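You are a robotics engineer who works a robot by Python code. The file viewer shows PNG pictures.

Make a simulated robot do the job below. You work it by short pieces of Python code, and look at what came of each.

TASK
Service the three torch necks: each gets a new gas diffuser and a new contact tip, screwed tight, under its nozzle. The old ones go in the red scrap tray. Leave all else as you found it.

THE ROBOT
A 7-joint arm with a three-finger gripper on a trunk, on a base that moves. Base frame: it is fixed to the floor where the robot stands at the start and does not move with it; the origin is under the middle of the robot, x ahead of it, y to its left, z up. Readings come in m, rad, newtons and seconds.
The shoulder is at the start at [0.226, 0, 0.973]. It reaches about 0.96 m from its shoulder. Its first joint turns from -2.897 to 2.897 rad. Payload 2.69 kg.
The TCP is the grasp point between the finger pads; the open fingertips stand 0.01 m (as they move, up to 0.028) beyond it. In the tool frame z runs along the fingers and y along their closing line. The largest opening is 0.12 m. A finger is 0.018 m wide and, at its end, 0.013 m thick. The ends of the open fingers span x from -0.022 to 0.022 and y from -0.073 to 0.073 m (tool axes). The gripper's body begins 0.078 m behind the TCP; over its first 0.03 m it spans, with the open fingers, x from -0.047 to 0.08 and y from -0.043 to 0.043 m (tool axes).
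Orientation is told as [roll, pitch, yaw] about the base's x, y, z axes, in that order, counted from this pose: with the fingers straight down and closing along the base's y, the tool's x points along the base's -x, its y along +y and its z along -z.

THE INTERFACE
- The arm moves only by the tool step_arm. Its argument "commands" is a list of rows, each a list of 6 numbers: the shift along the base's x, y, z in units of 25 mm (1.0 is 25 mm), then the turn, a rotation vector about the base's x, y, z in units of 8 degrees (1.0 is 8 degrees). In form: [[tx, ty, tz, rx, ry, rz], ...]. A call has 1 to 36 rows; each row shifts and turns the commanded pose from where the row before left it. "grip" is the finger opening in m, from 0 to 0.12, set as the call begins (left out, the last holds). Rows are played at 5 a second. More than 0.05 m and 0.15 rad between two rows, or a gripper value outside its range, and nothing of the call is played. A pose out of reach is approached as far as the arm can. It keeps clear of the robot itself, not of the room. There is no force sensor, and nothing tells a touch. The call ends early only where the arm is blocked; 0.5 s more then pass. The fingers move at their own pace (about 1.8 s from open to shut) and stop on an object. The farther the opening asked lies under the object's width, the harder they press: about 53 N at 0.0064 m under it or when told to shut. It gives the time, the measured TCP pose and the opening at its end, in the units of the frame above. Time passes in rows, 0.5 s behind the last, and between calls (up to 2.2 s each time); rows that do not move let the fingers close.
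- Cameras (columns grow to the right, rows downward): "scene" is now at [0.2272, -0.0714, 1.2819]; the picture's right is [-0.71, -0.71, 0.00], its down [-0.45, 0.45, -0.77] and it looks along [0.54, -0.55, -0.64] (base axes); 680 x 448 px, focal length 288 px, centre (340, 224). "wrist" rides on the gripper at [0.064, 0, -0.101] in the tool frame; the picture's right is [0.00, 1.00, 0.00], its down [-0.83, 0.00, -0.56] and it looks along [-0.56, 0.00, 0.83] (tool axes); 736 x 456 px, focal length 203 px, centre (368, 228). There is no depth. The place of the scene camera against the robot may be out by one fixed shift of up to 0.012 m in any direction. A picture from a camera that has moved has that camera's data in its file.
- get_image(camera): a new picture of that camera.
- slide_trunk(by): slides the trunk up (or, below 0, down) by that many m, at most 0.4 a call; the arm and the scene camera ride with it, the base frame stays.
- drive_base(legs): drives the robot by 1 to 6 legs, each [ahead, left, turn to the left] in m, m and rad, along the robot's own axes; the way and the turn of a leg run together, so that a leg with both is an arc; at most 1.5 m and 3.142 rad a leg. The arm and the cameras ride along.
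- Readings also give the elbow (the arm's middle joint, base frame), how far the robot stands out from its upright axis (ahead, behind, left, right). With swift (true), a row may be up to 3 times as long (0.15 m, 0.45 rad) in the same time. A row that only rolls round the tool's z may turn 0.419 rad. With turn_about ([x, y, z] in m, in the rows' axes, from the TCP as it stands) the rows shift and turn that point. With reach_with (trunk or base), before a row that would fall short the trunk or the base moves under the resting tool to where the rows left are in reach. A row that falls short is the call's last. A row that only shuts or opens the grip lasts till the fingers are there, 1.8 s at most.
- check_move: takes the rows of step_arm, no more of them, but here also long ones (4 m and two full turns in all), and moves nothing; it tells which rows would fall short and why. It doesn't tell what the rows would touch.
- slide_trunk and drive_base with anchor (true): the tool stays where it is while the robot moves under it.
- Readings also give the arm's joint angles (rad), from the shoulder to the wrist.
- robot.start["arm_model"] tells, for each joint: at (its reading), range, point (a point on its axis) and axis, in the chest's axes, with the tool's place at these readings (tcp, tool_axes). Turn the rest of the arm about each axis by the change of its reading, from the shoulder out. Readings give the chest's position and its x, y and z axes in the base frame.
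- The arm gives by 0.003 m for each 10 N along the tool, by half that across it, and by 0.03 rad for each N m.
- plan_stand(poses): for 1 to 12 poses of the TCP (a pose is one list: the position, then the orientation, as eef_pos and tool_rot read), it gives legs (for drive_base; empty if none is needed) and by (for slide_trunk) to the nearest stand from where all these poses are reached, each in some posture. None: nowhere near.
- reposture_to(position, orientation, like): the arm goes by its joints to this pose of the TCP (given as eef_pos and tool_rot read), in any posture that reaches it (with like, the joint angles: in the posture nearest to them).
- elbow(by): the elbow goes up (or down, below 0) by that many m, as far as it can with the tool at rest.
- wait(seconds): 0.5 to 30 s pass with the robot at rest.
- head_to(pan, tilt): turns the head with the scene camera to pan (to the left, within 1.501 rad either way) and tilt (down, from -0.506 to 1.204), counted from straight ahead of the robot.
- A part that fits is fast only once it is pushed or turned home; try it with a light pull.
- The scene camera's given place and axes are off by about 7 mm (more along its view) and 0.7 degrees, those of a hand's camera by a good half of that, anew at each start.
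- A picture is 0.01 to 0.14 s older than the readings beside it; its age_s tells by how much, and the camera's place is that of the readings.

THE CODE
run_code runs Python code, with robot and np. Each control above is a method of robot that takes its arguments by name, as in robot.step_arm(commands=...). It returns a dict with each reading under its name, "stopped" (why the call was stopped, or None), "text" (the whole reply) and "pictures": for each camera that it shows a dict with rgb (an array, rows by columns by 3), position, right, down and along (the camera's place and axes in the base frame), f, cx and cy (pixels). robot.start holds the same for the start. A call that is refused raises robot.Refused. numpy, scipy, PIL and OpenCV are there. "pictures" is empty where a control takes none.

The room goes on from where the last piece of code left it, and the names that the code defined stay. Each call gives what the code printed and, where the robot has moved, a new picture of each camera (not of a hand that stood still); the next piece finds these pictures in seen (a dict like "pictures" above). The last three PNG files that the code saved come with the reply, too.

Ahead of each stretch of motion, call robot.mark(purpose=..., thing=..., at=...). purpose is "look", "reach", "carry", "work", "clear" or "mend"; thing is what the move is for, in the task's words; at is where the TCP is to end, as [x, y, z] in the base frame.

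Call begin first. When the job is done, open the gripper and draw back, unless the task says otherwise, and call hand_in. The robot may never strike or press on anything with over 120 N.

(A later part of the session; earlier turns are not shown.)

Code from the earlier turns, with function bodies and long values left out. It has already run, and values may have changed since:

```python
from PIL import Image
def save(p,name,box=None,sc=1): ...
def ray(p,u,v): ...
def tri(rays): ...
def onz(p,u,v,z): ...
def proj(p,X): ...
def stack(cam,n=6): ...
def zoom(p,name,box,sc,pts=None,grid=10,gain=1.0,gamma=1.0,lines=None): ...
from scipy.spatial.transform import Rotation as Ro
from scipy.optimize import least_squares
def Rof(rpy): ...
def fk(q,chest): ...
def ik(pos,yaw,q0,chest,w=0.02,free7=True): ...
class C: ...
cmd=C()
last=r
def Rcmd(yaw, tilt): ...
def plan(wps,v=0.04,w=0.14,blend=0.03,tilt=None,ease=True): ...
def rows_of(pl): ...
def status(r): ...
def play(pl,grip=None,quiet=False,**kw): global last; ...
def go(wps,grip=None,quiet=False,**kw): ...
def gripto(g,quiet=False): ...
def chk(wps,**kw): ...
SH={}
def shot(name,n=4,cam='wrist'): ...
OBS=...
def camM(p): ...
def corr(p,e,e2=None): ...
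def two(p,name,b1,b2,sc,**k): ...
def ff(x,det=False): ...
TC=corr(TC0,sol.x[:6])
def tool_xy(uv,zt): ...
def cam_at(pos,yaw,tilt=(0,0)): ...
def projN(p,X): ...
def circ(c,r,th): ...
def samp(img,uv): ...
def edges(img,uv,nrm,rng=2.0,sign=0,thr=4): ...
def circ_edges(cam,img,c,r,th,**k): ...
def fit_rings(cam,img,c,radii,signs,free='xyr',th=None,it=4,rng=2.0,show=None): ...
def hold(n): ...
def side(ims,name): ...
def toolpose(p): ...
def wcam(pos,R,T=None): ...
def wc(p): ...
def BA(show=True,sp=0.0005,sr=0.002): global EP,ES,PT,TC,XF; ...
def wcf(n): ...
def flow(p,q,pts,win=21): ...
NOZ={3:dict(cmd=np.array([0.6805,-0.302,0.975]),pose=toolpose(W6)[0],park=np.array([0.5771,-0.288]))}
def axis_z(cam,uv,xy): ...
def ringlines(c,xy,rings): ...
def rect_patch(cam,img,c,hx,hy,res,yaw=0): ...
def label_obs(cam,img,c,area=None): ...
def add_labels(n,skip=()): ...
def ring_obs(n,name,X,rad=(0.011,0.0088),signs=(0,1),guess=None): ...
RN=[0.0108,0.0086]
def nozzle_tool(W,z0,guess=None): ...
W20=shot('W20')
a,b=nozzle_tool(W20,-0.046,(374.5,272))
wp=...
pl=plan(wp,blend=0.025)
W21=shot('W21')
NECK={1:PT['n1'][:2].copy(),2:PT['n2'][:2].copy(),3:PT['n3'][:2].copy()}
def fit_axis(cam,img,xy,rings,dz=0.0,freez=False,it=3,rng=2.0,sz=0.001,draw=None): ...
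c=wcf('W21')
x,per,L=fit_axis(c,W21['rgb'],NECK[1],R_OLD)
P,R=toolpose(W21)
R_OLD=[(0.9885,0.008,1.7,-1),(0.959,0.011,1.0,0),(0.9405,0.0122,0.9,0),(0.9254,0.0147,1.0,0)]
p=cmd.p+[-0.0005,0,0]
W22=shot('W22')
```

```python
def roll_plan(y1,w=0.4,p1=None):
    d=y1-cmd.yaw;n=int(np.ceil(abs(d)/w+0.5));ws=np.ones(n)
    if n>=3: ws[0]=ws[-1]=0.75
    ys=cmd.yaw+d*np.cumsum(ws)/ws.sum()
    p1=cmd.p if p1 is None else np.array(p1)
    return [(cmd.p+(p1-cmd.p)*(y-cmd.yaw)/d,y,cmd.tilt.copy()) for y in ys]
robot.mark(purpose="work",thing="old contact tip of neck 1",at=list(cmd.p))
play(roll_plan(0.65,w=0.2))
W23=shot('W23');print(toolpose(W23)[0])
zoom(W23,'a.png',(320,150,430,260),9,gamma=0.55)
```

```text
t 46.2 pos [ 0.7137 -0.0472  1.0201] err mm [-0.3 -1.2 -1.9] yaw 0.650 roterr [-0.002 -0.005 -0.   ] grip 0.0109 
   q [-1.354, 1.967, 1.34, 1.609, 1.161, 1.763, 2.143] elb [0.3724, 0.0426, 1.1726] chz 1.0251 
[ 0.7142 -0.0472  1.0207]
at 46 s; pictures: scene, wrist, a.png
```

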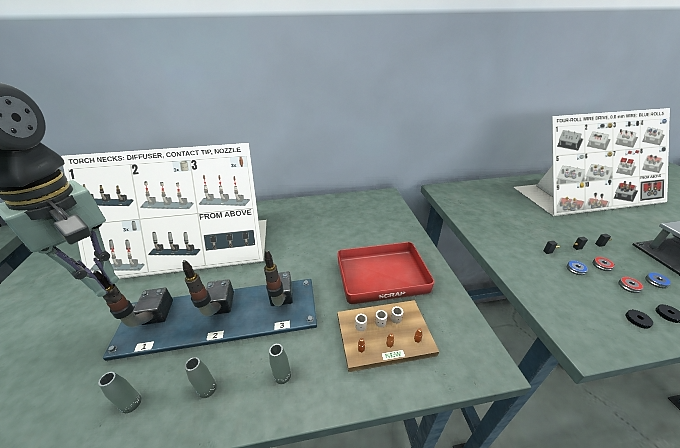

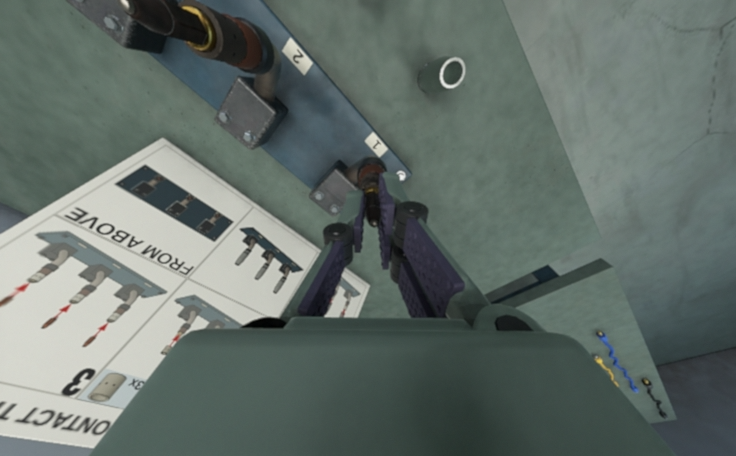

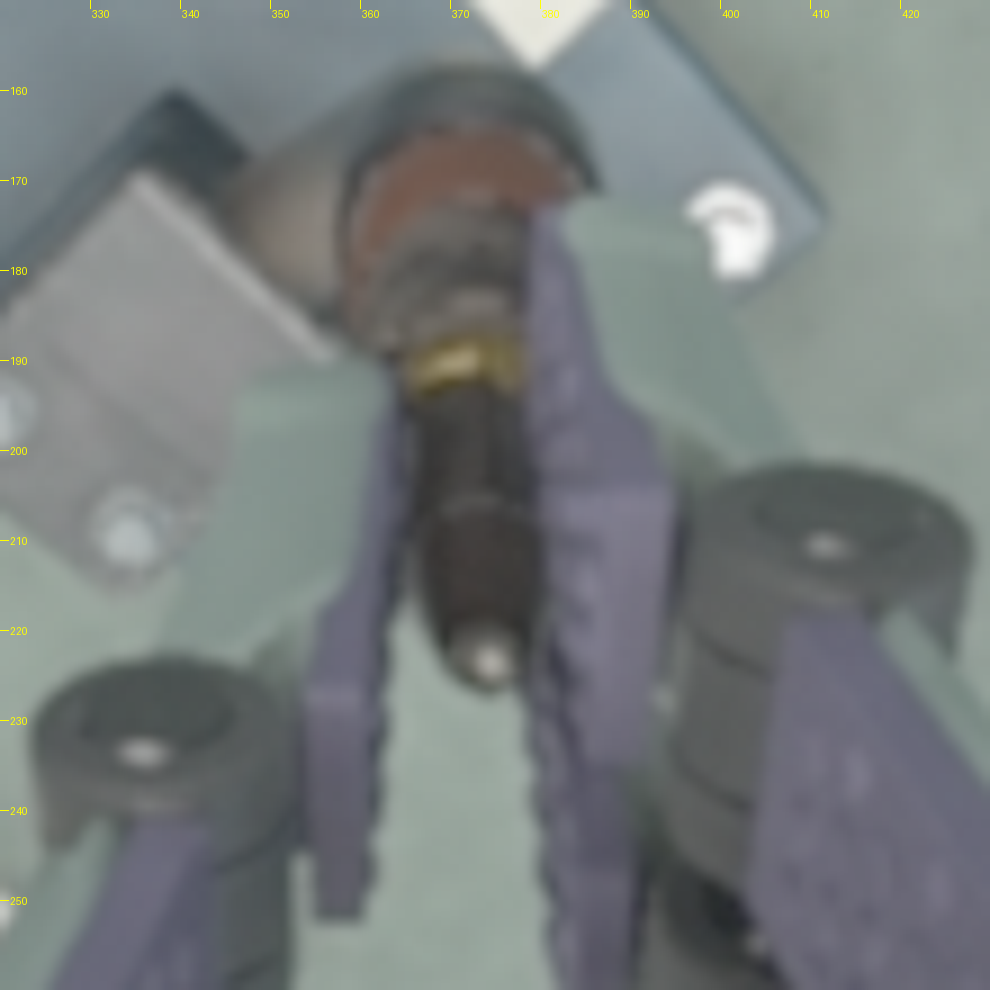

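```python
play(roll_plan(3.0))
W24=shot('W24');print(toolpose(W24)[0])
play(roll_plan(5.62))
W25=shot('W25');print(toolpose(W25)[0])
side([zoom(w,None,(345,150,405,240),7.5,gamma=0.55) for w in(W22,W24,W25)],'a.png')
Image.fromarray(W24['rgb'].astype(np.uint8)).resize((1472,912),Image.BICUBIC).save('b.png')
```

```text
t 48.0 pos [ 0.7147 -0.0451  1.0207] err mm [ 0.7  0.9 -1.3] yaw 3.000 roterr [ 0.005 -0.002  0.004] grip 0.0109 
   q [-1.358, 1.991, 1.36, 1.604, 1.141, 1.751, -0.197] elb [0.3714, 0.036, 1.1771] chz 1.0241 
[ 0.7146 -0.0453  1.0212]
t 50.1 pos [ 0.7119 -0.0469  1.0211] err mm [-2.1 -0.9 -0.9] yaw 5.620 roterr [-0.    -0.002 -0.002] grip 0.0109 
   q [-1.36, 1.983, 1.353, 1.611, 1.143, 1.751, -2.819] elb [0.3705, 0.0375, 1.1754] chz 1.0255 
[ 0.7125 -0.0474  1.0214]
at 50 s; pictures: scene, wrist, a.png, b.png
```

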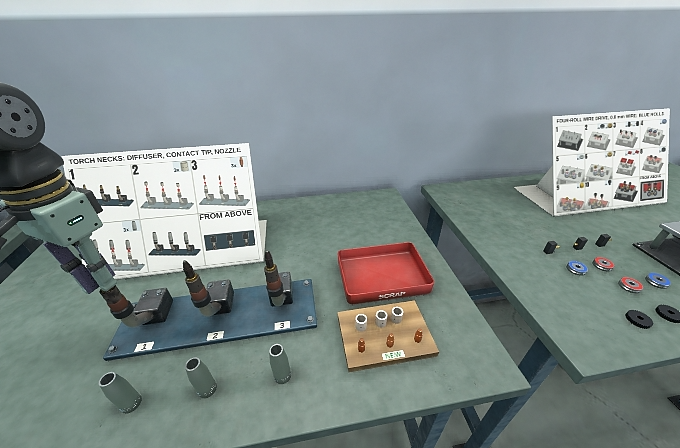

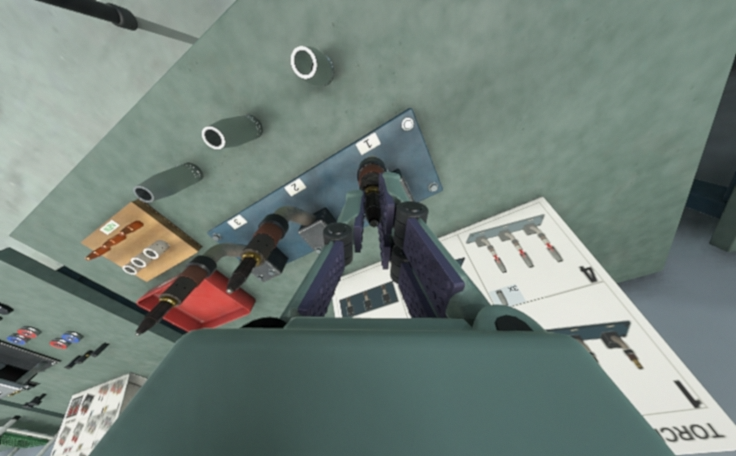

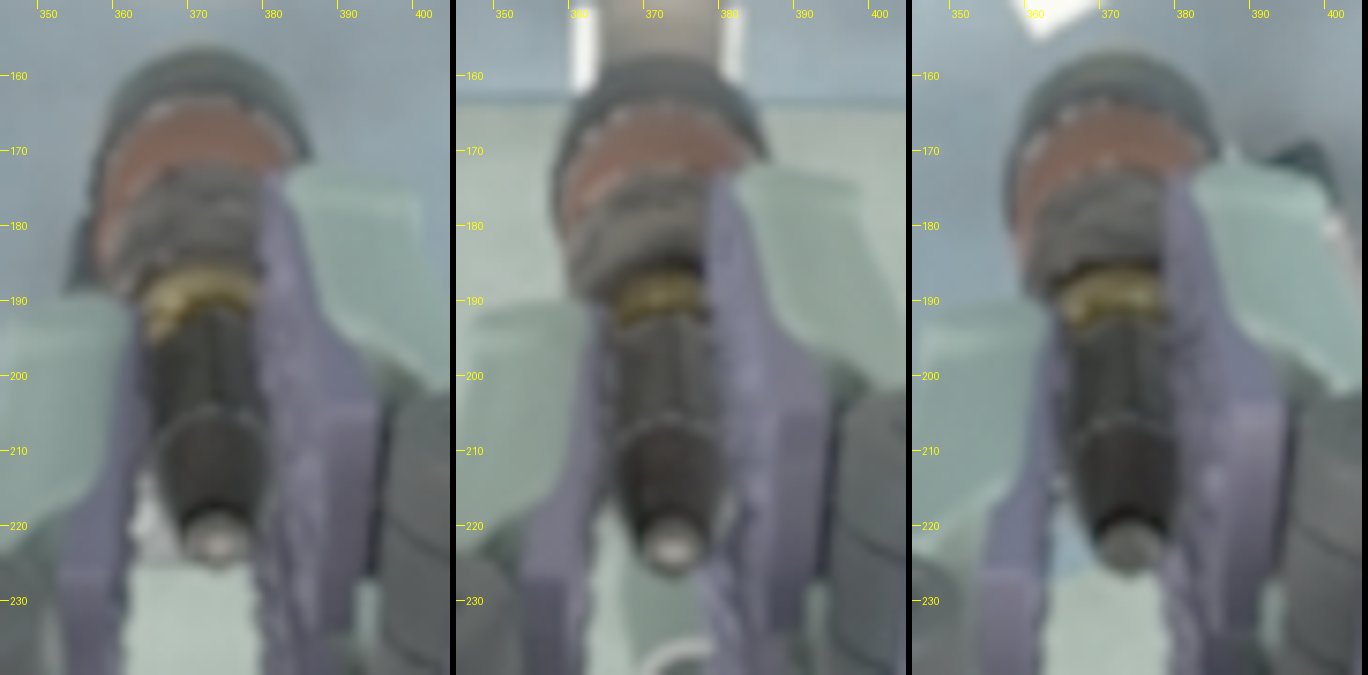

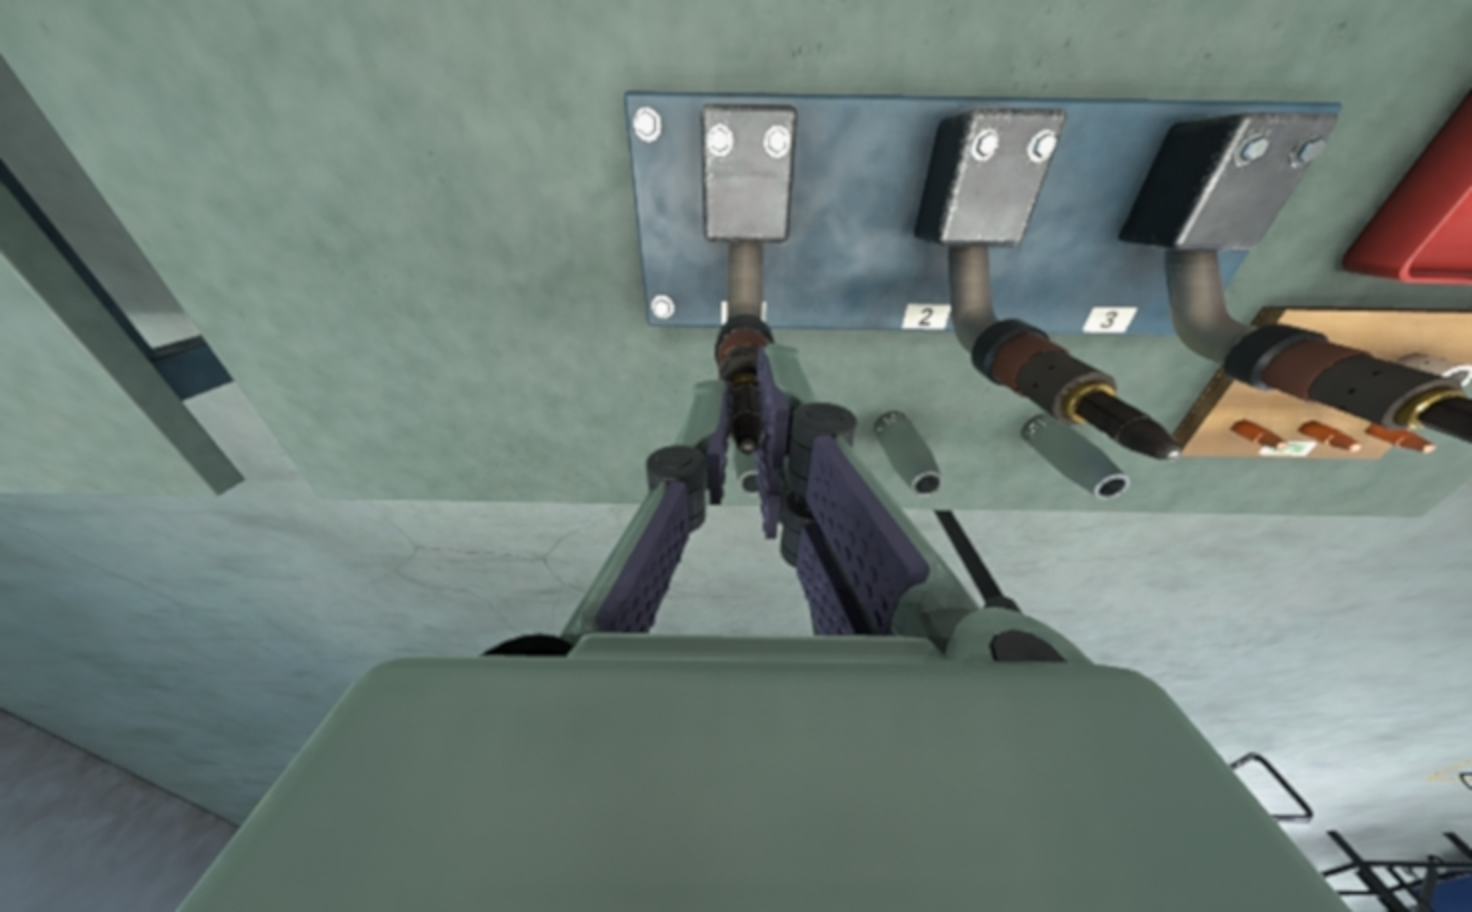

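```python
for n in('W22','W23','W24','W25'): add_labels(n);print(n,{k:np.round(v,1) for k,v in OBS[n].items()})
# neck axis points (insulator top, z=0.959 ring) seen in the turned views
def neck_obs(n,k,rings=R_OLD,cam=None):
    c=(wcf(n) if n in EP else wc(SH[n])) if cam is None else cam
    x,per,L=fit_axis(c,SH[n]['rgb'],NECK[k],rings);OBS.setdefault(n,{})['k%d'%k]=tuple(proj(c,np.r_[x[:2],0.965]));print(n,k,x[:2],per)
BA(show=False)
R_G=[(0.9885,0.008,0.6,-1),(0.959,0.011,0.6,0),(0.9405,0.0122,0.9,0),(0.9254,0.0147,1.0,0)]
for n in('W22','W23','W24','W25'): neck_obs(n,1,R_G)
neck_obs('W21',1)
for n in('W17','W18','W21','W22','W24','W25'): neck_obs(n,2)
for n in('W12','W13','W14','W22','W25'): neck_obs(n,3)
BA()
```

```text
W22 {'l1': array([371. , 142.6]), 'l2': array([275.9, 141.5]), 'l3': array([180.5, 140.6])}
W23 {'l1': array([376.4, 145. ]), 'l2': array([297.8,  56.8])}
W24 {'l2': array([463.1, 158.7]), 'l3': array([554.6, 160.1])}
W25 {'l1': array([368.1, 144. ]), 'l2': array([295.1, 187.5]), 'l3': array([237.2, 222.1]), 'NEW': array([109.5, 227.6])}
XF [-0.0029  0.0011 -0.0067  0.0011  0.0021 -0.0131  0.0087  0.013   0.0465
  0.0101  0.0256  0.0271  0.0006  0.0016  0.0001] sd [0.0002 0.0005 0.0009 0.0017 0.0011 0.0009]
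TC [ 0.0668 -0.0029 -0.1072] ES [ 0.008   0.0002  0.0046 -0.0077 -0.0003  0.0105] rms 0.13939081078853996
{}
W22 1 [ 0.7134 -0.0462] [(0, None), (8, 0.06), (12, -0.79), (14, 0.26)]
W23 1 [ 0.7138 -0.0465] [(6, -0.25), (8, 0.43), (9, -0.1), (11, 0.01)]
W24 1 [ 0.7146 -0.0466] [(3, -0.24), (3, 1.04), (10, -0.52), (13, 0.4)]
W25 1 [ 0.7134 -0.0464] [(2, -0.43), (7, 0.27), (11, -0.64), (14, 0.14)]
W21 1 [ 0.7133 -0.0463] [(21, 0.05), (14, -0.36), (11, -0.56), (14, 0.14)]
W17 2 [ 0.6957 -0.175 ] [(23, -0.0), (14, -0.0), (12, -0.15), (14, 0.1)]
W18 2 [ 0.6957 -0.175 ] [(22, -0.05), (14, -0.1), (12, -0.05), (14, 0.2)]
W21 2 [ 0.6958 -0.1747] [(22, -0.23), (13, 0.32), (12, -0.24), (14, 0.22)]
W22 2 [ 0.6958 -0.175 ] [(22, -0.19), (14, 0.06), (11, -0.09), (14, 0.21)]
W24 2 [ 0.6966 -0.1751] [(23, 0.23), (14, -0.13), (11, -0.39), (14, 0.21)]
W25 2 [ 0.6955 -0.1754] [(21, -0.19), (14, 0.13), (12, 0.04), (14, 0.18)]
W12 3 [ 0.6781 -0.3038] [(23, -0.19), (14, 0.25), (12, -0.0), (14, 0.2)]
W13 3 [ 0.6778 -0.3038] [(20, -0.0), (14, -0.2), (12, 0.3), (14, 0.1)]
W14 3 [ 0.6779 -0.3037] [(21, -0.0), (14, -0.1), (12, 0.2), (14, 0.1)]
W22 3 [ 0.678  -0.3039] [(20, -0.2), (14, 0.0), (12, 0.3), (14, 0.05)]
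W25 3 [ 0.6779 -0.3039] [(19, -0.46), (14, 0.19), (12, 0.36), (14, 0.05)]
XF [-0.0029  0.0012 -0.0066  0.0014  0.0021 -0.0131  0.0087  0.013   0.0465
  0.0101  0.0256  0.0271  0.0005  0.0016  0.0001] sd [0.0002 0.0005 0.0009 0.0016 0.0011 0.0009]
TC [ 0.0667 -0.0029 -0.1071] ES [ 0.0079  0.0001  0.0047 -0.0079 -0.0003  0.0104] rms 0.13380075643260897
{}
NEW [ 0.5411 -0.4874  0.835 ] [0.5 0.4 1. ]
bBL [ 0.6624 -0.4175  0.8356] [0.6 0.4 1.1]
bBR [ 0.6396 -0.5873  0.8356] [0.7 0.6 1.2]
bFL [ 0.5438 -0.4011  0.8344] [0.5 0.4 1.1]
bFR [ 0.5208 -0.572   0.8315] [0.7 0.5 1.3]
dA [ 0.6148 -0.4526  0.8601] [0.5 0.4 1.1]
dB [ 0.6106 -0.4937  0.8604] [0.5 0.4 1.1]
dC [ 0.6085 -0.5275  0.8603] [0.6 0.5 1.1]
k1 [ 0.7139 -0.0464  0.9639] [0.3 0.2 1. ]
k2 [ 0.696  -0.1756  0.9643] [0.3 0.6 0.9]
k3 [ 0.678  -0.3039  0.9648] [0.4 0.6 1.1]
l1 [ 0.7048 -0.0453  0.8314] [0.4 0.3 1. ]
l2 [ 0.6869 -0.174   0.8314] [0.3 0.3 1. ]
l3 [ 0.6693 -0.3029  0.8312] [0.4 0.3 1. ]
n1 [ 0.7134 -0.0465  1.0241] [0.5 0.3 0.9]
n2 [ 0.6958 -0.1751  1.0239] [0.4 0.2 0.9]
n3 [ 0.678  -0.3041  1.024 ] [0.6 0.3 1.1]
scr [ 0.6654 -0.36    0.8322] [0.5 0.4 1.2]
tA [ 0.5692 -0.4355  0.8661] [0.5 0.4 1. ]
tB [ 0.5616 -0.4901  0.866 ] [0.5 0.5 1.1]
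tC [ 0.5543 -0.5445  0.8662] [0.6 0.6 1.2]
W3 [-0.0002 -0.0001  0.0003 -0.0009  0.0011  0.0006]
W4 [ 0.0001 -0.     -0.0001 -0.0005  0.0001 -0.0004]
S3 [ 0.0001 -0.0001 -0.0001 -0.0003  0.0001  0.0005]
S2 [-0.      0.      0.0001  0.0008  0.0001 -0.0007]
W2 [ 0.0002  0.     -0.0001 -0.0001 -0.0006 -0.0027]
W8 [-0.0002  0.0003 -0.0004 -0.0005  0.0004  0.0004]
W5 [ 0.0002 -0.0002  0.0002 -0.0001  0.0001  0.    ]
W6 [0.     0.0001 0.0003 0.0008 0.0003 0.0002]
W12 [-0.0003  0.0002  0.0002 -0.0004  0.0002  0.0001]
W13 [-0.0002  0.0003 -0.0004 -0.0001 -0.0003  0.0008]
W14 [-0.0001 -0.0006 -0.0001  0.      0.      0.0005]
W17 [ 0.0002 -0.0007  0.      0.0004 -0.0002 -0.0001]
W18 [ 0.0001  0.0006  0.0001 -0.0004  0.0002 -0.0006]
W21 [-0.0001 -0.0003  0.0003  0.0001 -0.0002 -0.0003]
W22 [ 0.0002 -0.0001 -0.      0.0004 -0.0003  0.0002]
W23 [-0.0002  0.0001 -0.0003  0.0012 -0.0001  0.    ]
W24 [-0.0002 -0.      0.0001 -0.0005 -0.0003  0.0003]
W25 [ 0.0004  0.0003 -0.0002  0.0003 -0.0003  0.0004]
at 50 s; pictures: none, as the robot has not moved
```

```python
go([(cmd.p[0],cmd.p[1],1.027,cmd.yaw)],v=0.004)
W26=shot('W26');print(toolpose(W26)[0])
side([zoom(w,None,(345,150,405,240),7.5,gamma=0.55) for w in(W25,W26)],'a.png')
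```

```text
t 50.7 pos [ 0.712  -0.0468  1.0211] err mm [-2.  -0.8 -5.9] yaw 5.620 roterr [-0.001 -0.     0.   ] grip 0.0109 
   q [-1.36, 1.984, 1.353, 1.609, 1.14, 1.752, -2.82] elb [0.3705, 0.0375, 1.1754] chz 1.0251 
[ 0.7126 -0.0473  1.0214]
at 51 s; pictures: scene, wrist, a.png
```

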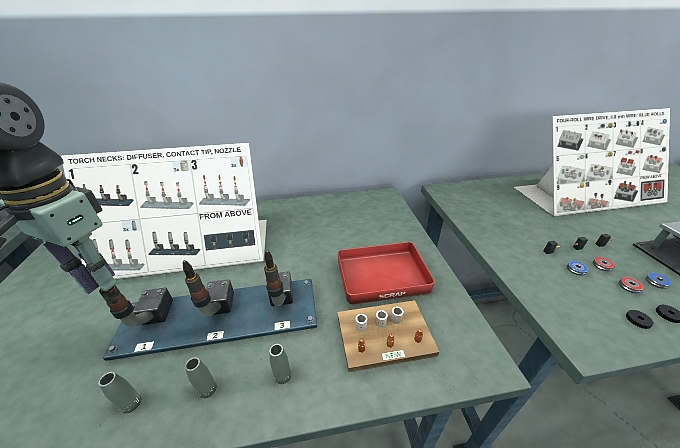

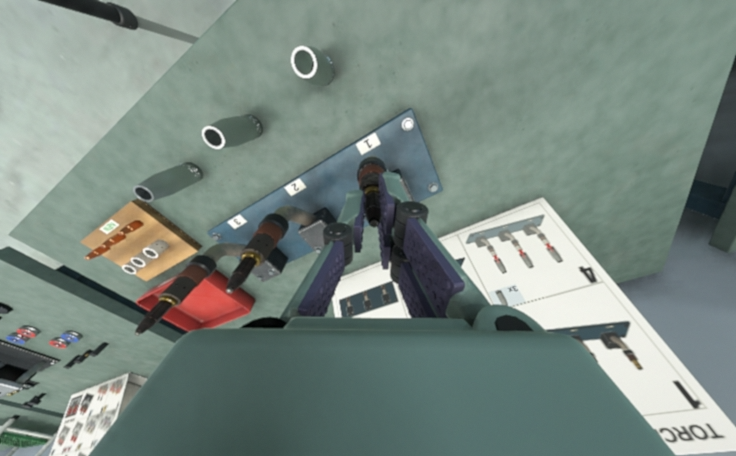

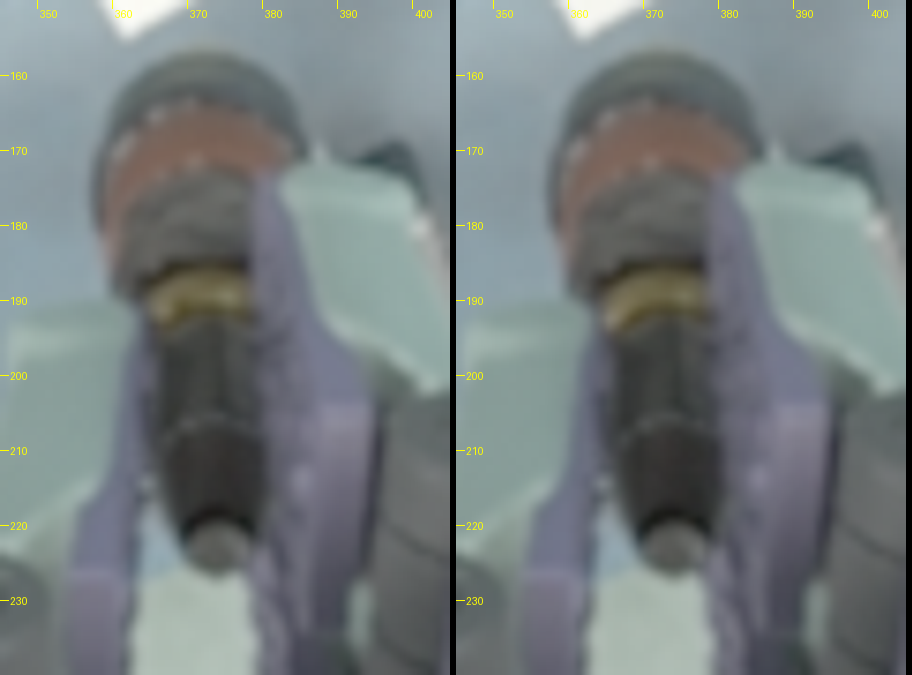

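```python
def seq(*parts):
    """parts: callables that give plans from a running virtual command"""
    keep=(cmd.p.copy(),cmd.yaw,cmd.tilt.copy(),cmd.R.copy());out=[]
    for f in parts:
        pl=f();out+=pl;cmd.p,cmd.yaw,cmd.tilt=np.array(pl[-1][0]),pl[-1][1],np.array(pl[-1][2]);cmd.R=Rcmd(cmd.yaw,cmd.tilt)
    cmd.p,cmd.yaw,cmd.tilt,cmd.R=keep;return out
def toz(z): return lambda:[(np.r_[cmd.p[:2],z],cmd.yaw,cmd.tilt.copy())]
def rollto(y,w=0.4): return lambda:roll_plan(y,w)
def still(n=1): return lambda:hold(n)
FL=np.pi/3
play(seq(toz(1.0225),still(),rollto(5.62-5*FL)),grip=0.026)
W27=shot('W27');print(toolpose(W27)[0])
play(seq(still(),toz(1.026),rollto(5.72)),grip=0.0)
W28=shot('W28');print(toolpose(W28)[0])
side([zoom(w,None,(345,150,405,240),7.5,gamma=0.55) for w in(W26,W27,W28)],'a.png')
```

```text
t 54.4 pos [ 0.7127 -0.0472  1.0214] err mm [-1.3 -1.2 -1.1] yaw 0.384 roterr [-0.004 -0.004 -0.003] grip 0.0262 
   q [-1.328, 1.88, 1.26, 1.606, 1.237, 1.85, 2.379] elb [0.3821, 0.0502, 1.1459] chz 1.0252 
[ 0.7135 -0.0476  1.0211]
t 58.9 pos [ 0.7134 -0.0472  1.0231] err mm [-0.6 -1.2 -2.9] yaw 5.720 roterr [ 0.001  0.004 -0.003] grip 0.0108 
   q [-1.361, 2.011, 1.374, 1.604, 1.119, 1.738, -2.904] elb [0.3673, 0.0329, 1.1853] chz 1.0245 
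[ 0.7129 -0.0473  1.0229]
at 59 s; pictures: scene, wrist, a.png
```

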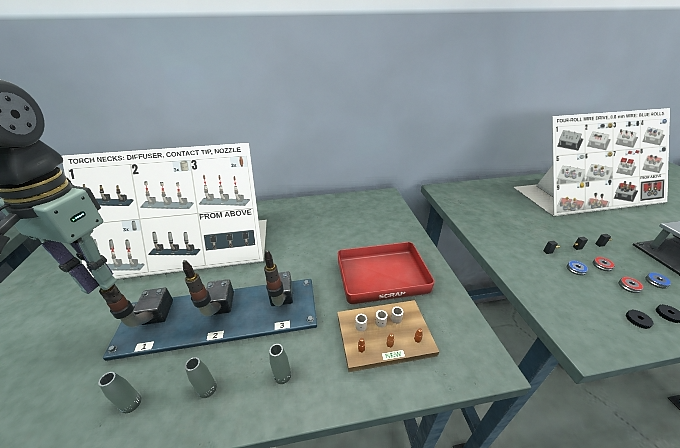

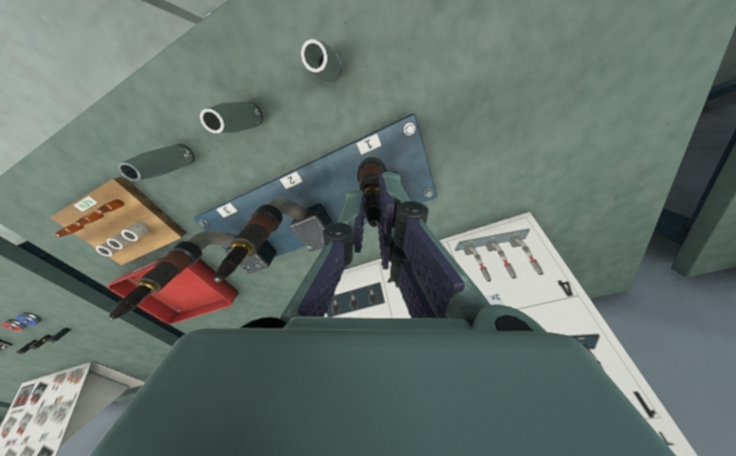

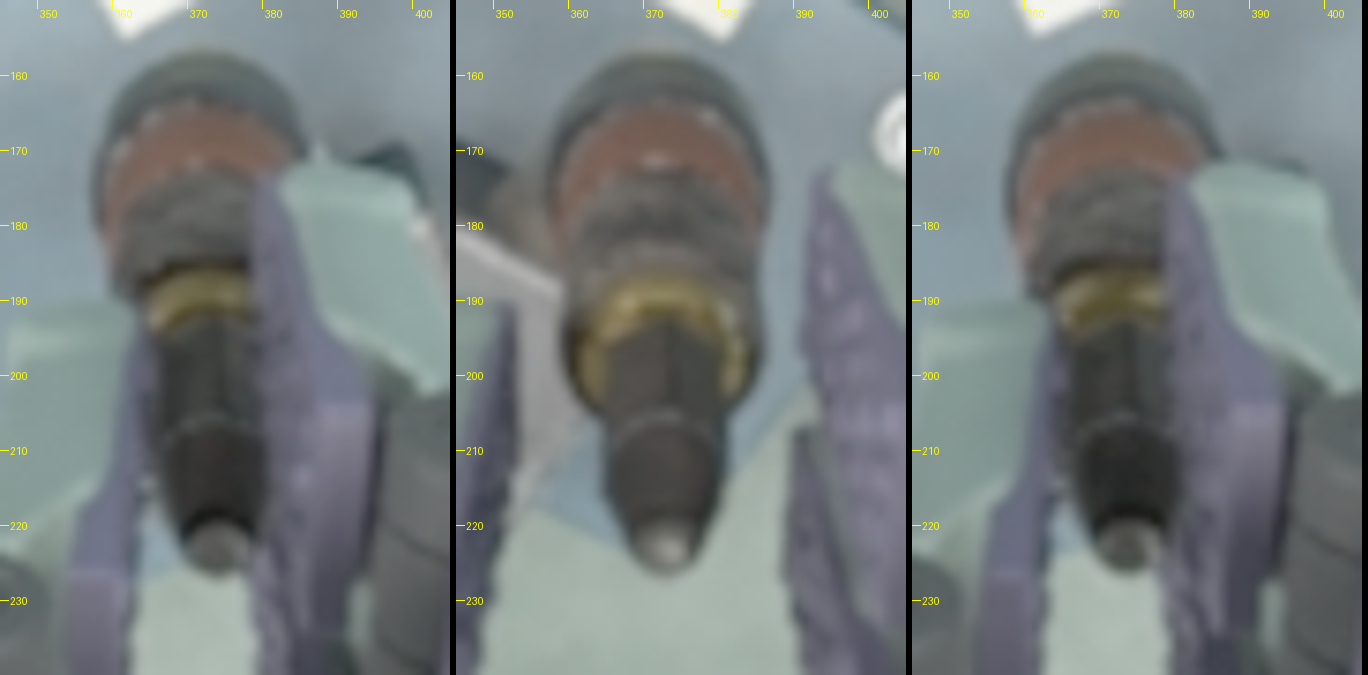

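```python
play(seq(toz(1.0295),still()))
W29=shot('W29');print(toolpose(W29)[0])
```

```text
t 59.4 pos [ 0.7134 -0.0471  1.0231] err mm [-0.6 -1.1 -6.4] yaw 5.720 roterr [-0.     0.009 -0.006] grip 0.0108 
   q [-1.361, 2.011, 1.374, 1.6, 1.115, 1.74, -2.901] elb [0.3673, 0.0329, 1.1853] chz 1.0242 
[ 0.7131 -0.0471  1.0228]
at 59 s; pictures: scene, wrist
```

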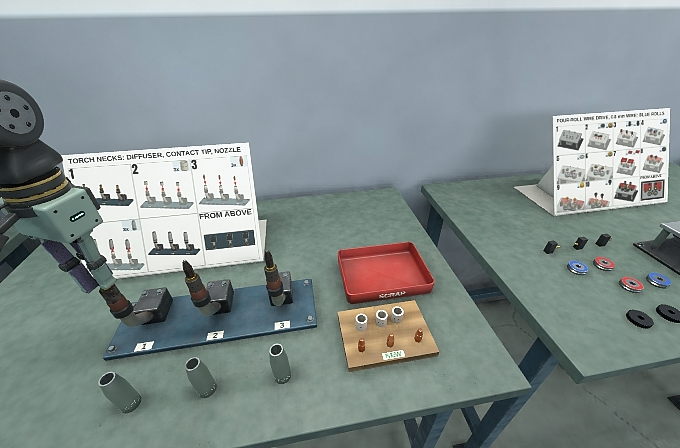

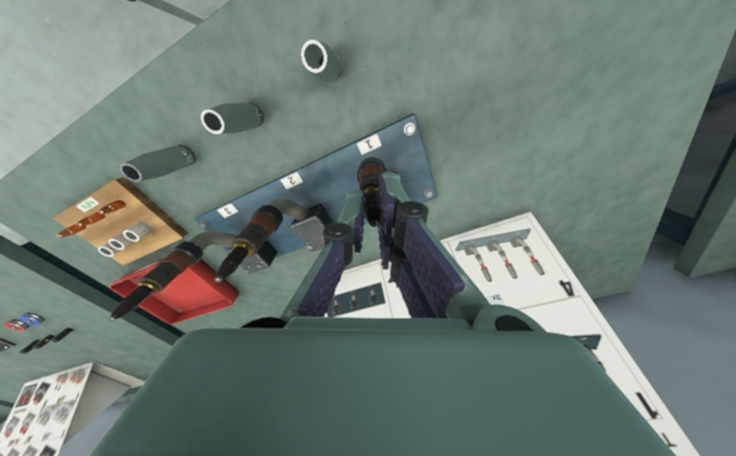

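```python
play(seq(toz(1.024),still(),rollto(5.72-5*FL)),grip=0.026)
z0=last['eef_pos'][2];print(z0)
play(seq(still(),toz(1.030),rollto(2.2)),grip=0.0)
for y in(4.0,5.72):
    if last['eef_pos'][2]>cmd.p[2]-0.003: break
    play(roll_plan(y))
W30=shot('W30');print(toolpose(W30)[0])
side([zoom(w,None,(345,150,405,240),7.5,gamma=0.55) for w in(W28,W30)],'a.png')
```

```text
t 63.1 pos [ 0.7139 -0.0477  1.0235] err mm [-0.1 -1.7 -0.5] yaw 0.484 roterr [-0.001 -0.002 -0.006] grip 0.0264 
   q [-1.332, 1.897, 1.272, 1.606, 1.222, 1.838, 2.288] elb [0.3797, 0.0473, 1.1505] chz 1.0248 
1.0235
t 65.5 pos [ 0.7157 -0.046   1.0248] err mm [ 1.7  0.  -5.2] yaw 2.200 roterr [ 0.005 -0.005  0.002] grip 0.0101 
   q [-1.358, 1.993, 1.356, 1.602, 1.141, 1.751, 0.604] elb [0.3724, 0.0377, 1.1801] chz 1.0261 
t 66.9 pos [ 0.7136 -0.0464  1.0251] err mm [-0.4 -0.4 -4.9] yaw 4.000 roterr [0.003 0.007 0.006] grip 0.0101 
   q [-1.356, 2.002, 1.363, 1.597, 1.129, 1.756, -1.196] elb [0.3704, 0.0362, 1.1808] chz 1.0257 
t 68.5 pos [ 0.7124 -0.046   1.0265] err mm [-1.6  0.  -3.5] yaw 5.720 roterr [-0.004 -0.    -0.001] grip 0.0101 
   q [-1.361, 1.995, 1.354, 1.6, 1.129, 1.752, -2.913] elb [0.3647, 0.039, 1.1791] chz 1.026 
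[ 0.7125 -0.0466  1.0254]
at 68 s; pictures: scene, wrist, a.png
```

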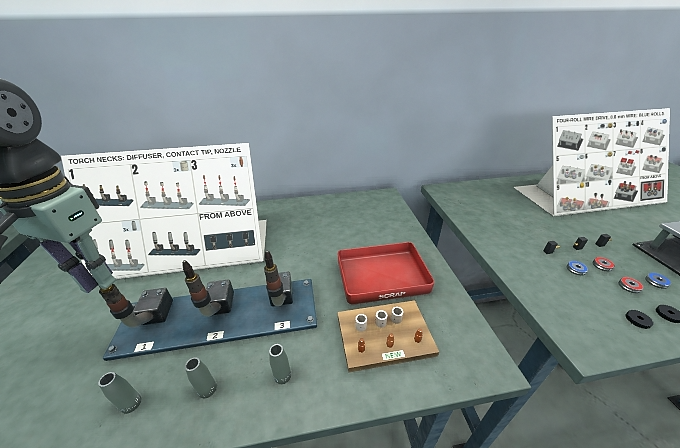

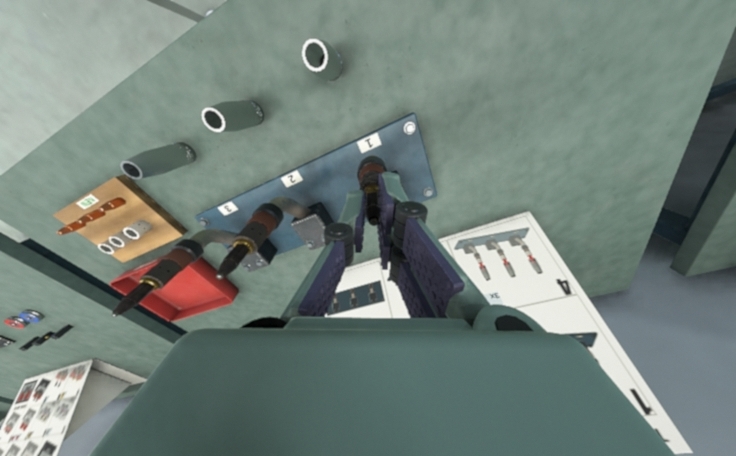

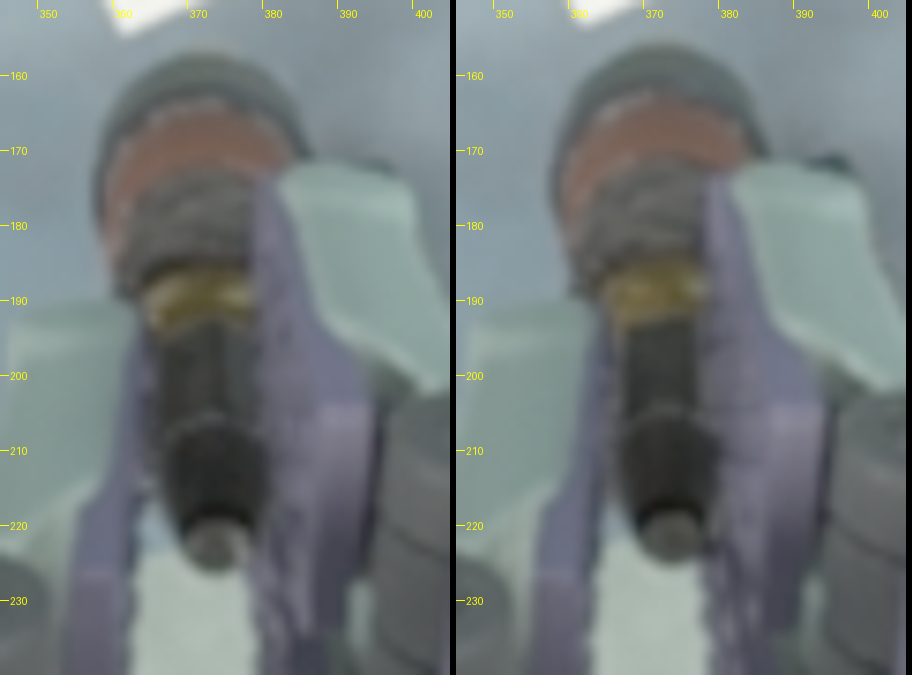

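```python
play(seq(toz(1.033),still()))
W31=shot('W31');print(toolpose(W31)[0])
```

```text
t 68.9 pos [ 0.7125 -0.046   1.0265] err mm [-1.5  0.  -6.5] yaw 5.720 roterr [-0.003  0.002  0.001] grip 0.0101 
   q [-1.36, 1.995, 1.354, 1.599, 1.127, 1.756, -2.913] elb [0.3647, 0.039, 1.1791] chz 1.0257 
[ 0.7124 -0.0463  1.026 ]
at 69 s; pictures: scene, wrist
```

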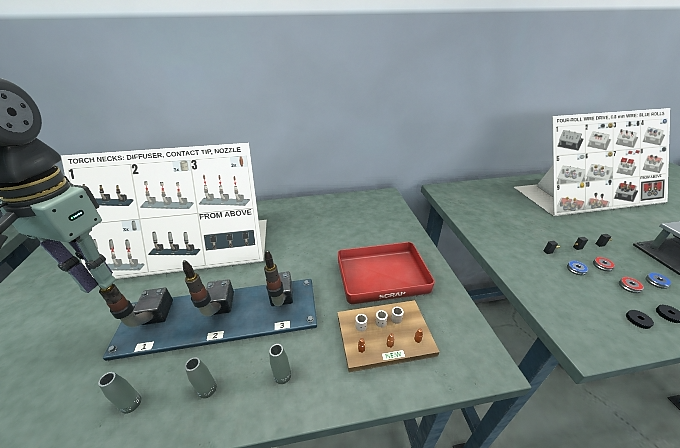

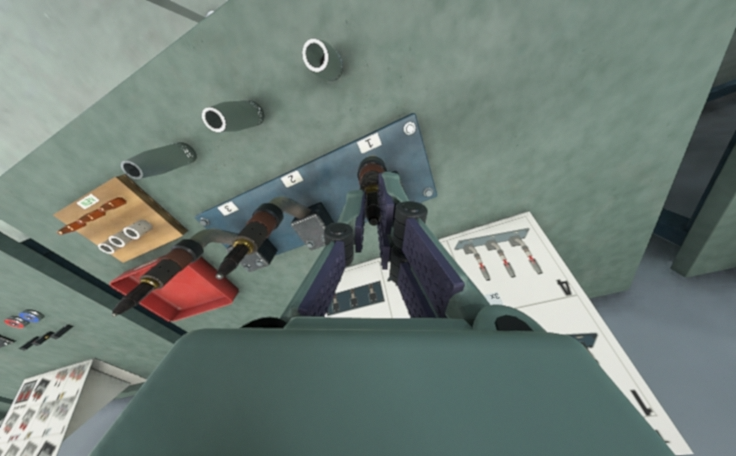

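```python
play(seq(toz(1.026),still(),rollto(5.72-5*FL)),grip=0.026)
W32=shot('W32');print(toolpose(W32)[0])
play(seq(still(),toz(1.033),rollto(2.2)),grip=0.0)
for y in(4.0,5.72):
    if last['eef_pos'][2]>cmd.p[2]-0.003: break
    play(roll_plan(y))
W33=shot('W33');print(toolpose(W33)[0])
side([zoom(w,None,(345,150,405,240),7.5,gamma=0.55) for w in(W27,W32,W33)],'a.png')
```

```text
t 72.7 pos [ 0.7131 -0.0467  1.0259] err mm [-0.9 -0.7 -0.1] yaw 0.484 roterr [-0.001 -0.004 -0.003] grip 0.0256 
   q [-1.328, 1.883, 1.251, 1.6, 1.234, 1.861, 2.281] elb [0.3813, 0.0477, 1.1445] chz 1.024 
[ 0.7129 -0.047   1.0256]
t 75.2 pos [ 0.7142 -0.0472  1.0253] err mm [ 0.2 -1.2 -7.7] yaw 2.200 roterr [ 0.003 -0.003 -0.003] grip 0.009 
   q [-1.354, 1.981, 1.339, 1.599, 1.15, 1.77, 0.602] elb [0.3719, 0.0394, 1.1751] chz 1.024 
t 76.6 pos [ 0.7126 -0.045   1.0252] err mm [-1.4  1.  -7.8] yaw 4.000 roterr [0.001 0.006 0.004] grip 0.009 
   q [-1.353, 1.986, 1.344, 1.592, 1.141, 1.773, -1.199] elb [0.3736, 0.0391, 1.1795] chz 1.0244 
t 77.9 pos [ 0.7124 -0.0469  1.0261] err mm [-1.6 -0.9 -6.9] yaw 5.720 roterr [-0.005  0.005 -0.002] grip 0.009 
   q [-1.358, 2.009, 1.365, 1.592, 1.115, 1.751, -2.902] elb [0.3697, 0.0355, 1.1852] chz 1.0247 
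[ 0.7125 -0.0472  1.0266]
at 78 s; pictures: scene, wrist, a.png
```

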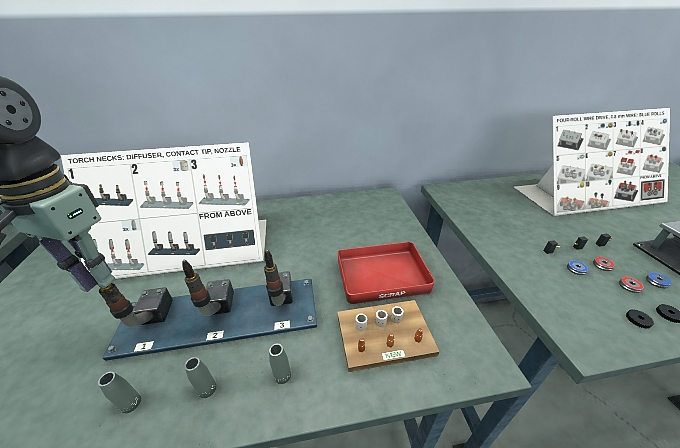

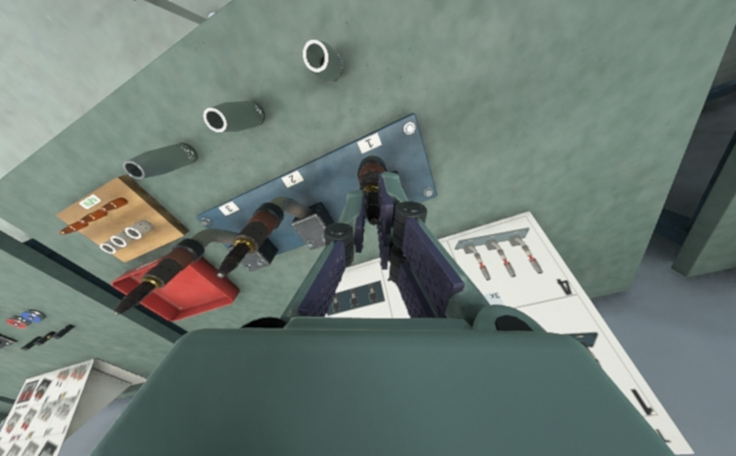

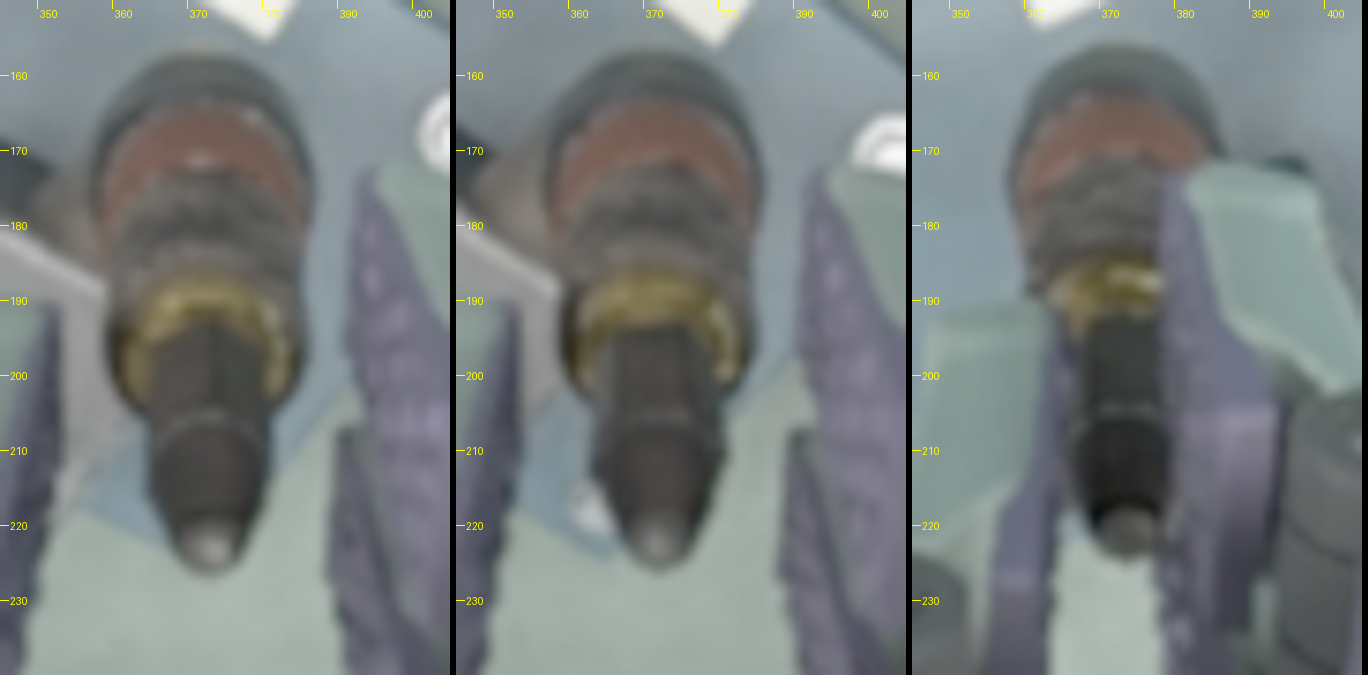

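```python
def locate(n,necks=(),rings=None,extra=None,verbose=True):
    """refine one picture's tool pose on the fixed points"""
    p=SH[n];P0,Rr=toolpose(p);c=wcam(P0,Rr);O={}
    for l in('l1','l2','l3','NEW'):
        o=label_obs(c,p['rgb'],PT[l])
        if o and 515<o[1]<590: O[l]=(PT[l],np.array(o[0]))
    for k in necks:
        x,per,L=fit_axis(c,p['rgb'],NECK[k],rings or R_OLD)
        if sum(a for a,b in per)>25: O['k%d'%k]=(np.r_[NECK[k],0.965],proj(c,np.r_[x[:2],0.965]))
    if extra: O.update(extra)
    def f(e):
        c=wcam(P0+e[:3],Ro.from_rotvec(e[3:]).as_matrix()@Rr)
        return np.concatenate([(proj(c,X)-uv)/0.25 for X,uv in O.values()]+[e/np.r_[[.0006]*3,[.0015]*3]])
    so=least_squares(f,np.zeros(6),loss='soft_l1',f_scale=2,x_scale=0.001);EP[n]=so.x
    if verbose: print(n,list(O),'pose',P0+so.x[:3],'d',(so.x*1000).round(1),'res',np.abs(so.fun[:-6]*0.25).max().round(2) if O else None)
    return P0+so.x[:3],Ro.from_rotvec(so.x[3:]).as_matrix()@Rr
NECK={1:np.array([0.7136,-0.0464]),2:np.array([0.6959,-0.1752]),3:np.array([0.6780,-0.3040])}
def blob_end(n,z0):
    c=wcf(n);img=SH[n]['rgb'];uv=proj(c,np.r_[NECK[1],z0])
    s=np.arange(-4,10,0.1);col=samp(img,np.stack([uv[0]+0*s,uv[1]+s],-1)).mean(1)
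    g=np.gradient(col);k=np.argmax(np.where(s>1,g,-9));v=uv[1]+s[k]
    return v
for n in('W21','W22','W25','W27','W28','W30','W32','W33'):
    P,R=locate(n,(1,2,3),verbose=False);c=wcf(n)
    v=blob_end(n,P[2]+0.001)
    far=NECK[1]+0.003*(-R[:2,0])
    zs=np.arange(1.01,1.04,0.0001);vv=projN(c,np.c_[np.tile(far,(len(zs),1)),zs])[:,1]
    print(n,P,'axis in tool',(R.T@(np.r_[NECK[1],1.0]-P))[:2],'v',round(v,1),'tip z',np.interp(v,vv,zs).round(4),SH[n]['grip'])
zoom(stack('scene'),'a.png',(80,260,150,330),12,gamma=0.7)
```

```text
W21 [ 0.7135 -0.0478  1.0198] axis in tool [-0.0001  0.0014] v 227.8 tip z 1.0218 0.0547
W22 [ 0.714  -0.0477  1.0204] axis in tool [0.0006 0.0011] v 226.3 tip z 1.0218 0.0112
W25 [ 0.7129 -0.0473  1.0213] axis in tool [0.     0.0011] v 227.1 tip z 1.0227 0.0109
Traceback (most recent call last):
  File "code36", line 7, in fit_axis
    E=[circ_edges(cam,img,np.r_[x[:2],z+x[2]],r,a0+np.linspace(-h,h,int(h*14)),rng=rng if i<2 else 1.2,sign=sg,thr=2.5) for z,r,h,sg in rings]
       ~~~~~~~~~~^^^^^^^^^^^^^^^^^^^^^^^^^^^^^^^^^^^^^^^^^^^^^^^^^^^^^^^^^^^^^^^^^^^^^^^^^^^^^^^^^^^^^^^^^^^^^^^^^^^^^^
  File "code18", line 21, in circ_edges
    e,ok=edges(img,uv,n,**k);return e[ok],n[ok],th[ok]
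         ~~~~~^^^^^^^^^^^^^^
  File "code18", line 13, in edges
    P=samp(sub,uv[:,None,:]+nrm[:,None,:]*s[None,:,None]-[x0,y0])
  File "code18", line 8, in samp
    return np.stack([map_coordinates(img[...,k],[uv[...,1]-.5,uv[...,0]-.5],order=3,mode='nearest',prefilter=True) for k in range(3)],-1)
                     ~~~~~~~~~~~~~~~^^^^^^^^^^^^^^^^^^^^^^^^^^^^^^^^^^^^^^^^^^^^^^^^^^^^^^^^^^^^^^^^^^^^^^^^^^^^^^
ValueError: can't extend empty axis 0 using modes other than 'constant' or 'empty'
at 78 s; pictures: none, as the robot has not moved
```

```python
_edges=edges
def edges(img,uv,nrm,**k):
    H,Wd=np.asarray(img).shape[:2]
    ins=(uv[:,0]>4)&(uv[:,0]<Wd-4)&(uv[:,1]>4)&(uv[:,1]<H-4)
    e=uv.copy();ok=np.zeros(len(uv),bool)
    if ins.any(): e[ins],ok[ins]=_edges(img,uv[ins],nrm[ins],**k)
    return e,ok
for n in('W21','W22','W25','W27','W28','W30','W32','W33'):
    P,R=locate(n,(1,2,3),verbose=False);c=wcf(n)
    v=blob_end(n,P[2]+0.001)
    far=NECK[1]+0.003*(-R[:2,0])
    zs=np.arange(1.01,1.04,0.0001);vv=projN(c,np.c_[np.tile(far,(len(zs),1)),zs])[:,1]
    print(n,P,'axis in tool',(R.T@(np.r_[NECK[1],1.0]-P))[:2],'v',round(v,1),'tip z',np.interp(v,vv,zs).round(4),SH[n]['grip'])
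zoom(stack('scene'),'a.png',(80,260,150,330),12,gamma=0.7)
```

```text
W21 [ 0.7135 -0.0478  1.0198] axis in tool [-0.0001  0.0014] v 227.8 tip z 1.0218 0.0547
W22 [ 0.714  -0.0477  1.0204] axis in tool [0.0006 0.0011] v 226.3 tip z 1.0218 0.0112
W25 [ 0.7129 -0.0473  1.0213] axis in tool [0.     0.0011] v 227.1 tip z 1.0227 0.0109
W27 [ 0.7134 -0.0471  1.0221] axis in tool [-0.0004  0.0006] v 227.1 tip z 1.0228 0.0262
W28 [ 0.7128 -0.0472  1.0231] axis in tool [-0.0003  0.0011] v 226.7 tip z 1.0236 0.0108
W30 [ 0.7126 -0.047   1.0254] axis in tool [-0.0004  0.0011] v 225.6 tip z 1.0243 0.0101
W32 [ 0.7127 -0.0468  1.0261] axis in tool [-0.0009  0.    ] v 226.4 tip z 1.0253 0.0256
W33 [ 0.7131 -0.047   1.0266] axis in tool [-0.0002  0.0009] v 225.1 tip z 1.0255 0.009
at 78 s; pictures: a.png
```

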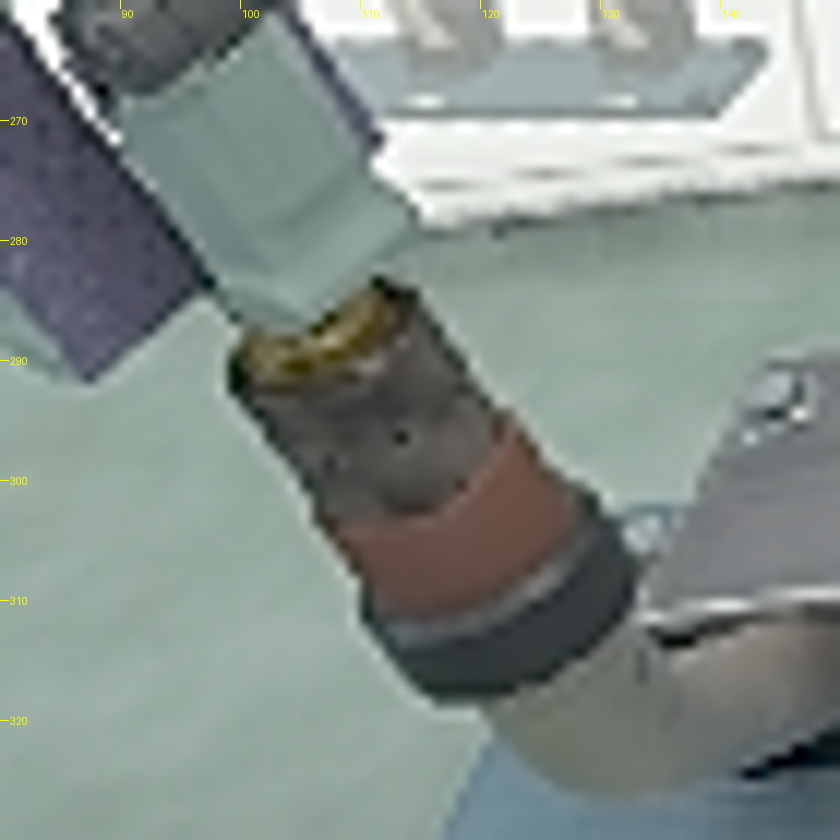

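```python
turned=5.758+5.336+5.236+5.236
zt=1.026
free=False
for k in range(2):
    play(seq(toz(zt),still(),rollto(5.72-5*FL)),grip=0.026,quiet=True)
    y0=cmd.yaw
    play(seq(still(),toz(zt+0.007),rollto(2.2)),grip=0.0)
    for y in(4.0,5.72,None):
        if last['eef_pos'][2]>cmd.p[2]-0.003: free=True;break
        if y: play(roll_plan(y))
    turned+=cmd.yaw-y0;zt+=0.0009
    print('turns',turned/2/np.pi,free)
    if free: break
W34=shot('W34');print(toolpose(W34)[0])
side([zoom(w,None,(345,150,405,240),7.5,gamma=0.55) for w in(W33,W34)],'a.png')
```

```text
t 84.3 pos [ 0.7149 -0.0478  1.0254] err mm [ 0.9 -1.8 -7.6] yaw 2.200 roterr [-0.002 -0.001  0.005] grip 0.0115 
   q [-1.354, 1.988, 1.347, 1.599, 1.138, 1.761, 0.597] elb [0.3692, 0.0397, 1.1774] chz 1.0246 
t 85.6 pos [ 0.7148 -0.0449  1.0263] err mm [ 0.8  1.1 -6.7] yaw 4.000 roterr [ 0.001 -0.002  0.005] grip 0.0115 
   q [-1.356, 1.99, 1.349, 1.597, 1.141, 1.759, -1.199] elb [0.3693, 0.0388, 1.1806] chz 1.0248 
t 87.1 pos [ 0.7133 -0.0473  1.0331] err mm [-0.7 -1.3  0.1] yaw 5.720 roterr [-0.006 -0.001 -0.002] grip 0.0115 
   q [-1.353, 1.998, 1.344, 1.583, 1.126, 1.768, -2.906] elb [0.3716, 0.0376, 1.1814] chz 1.0247 
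turns 4.265668836053149 True
[ 0.7135 -0.0471  1.0333]
at 87 s; pictures: scene, wrist, a.png
```

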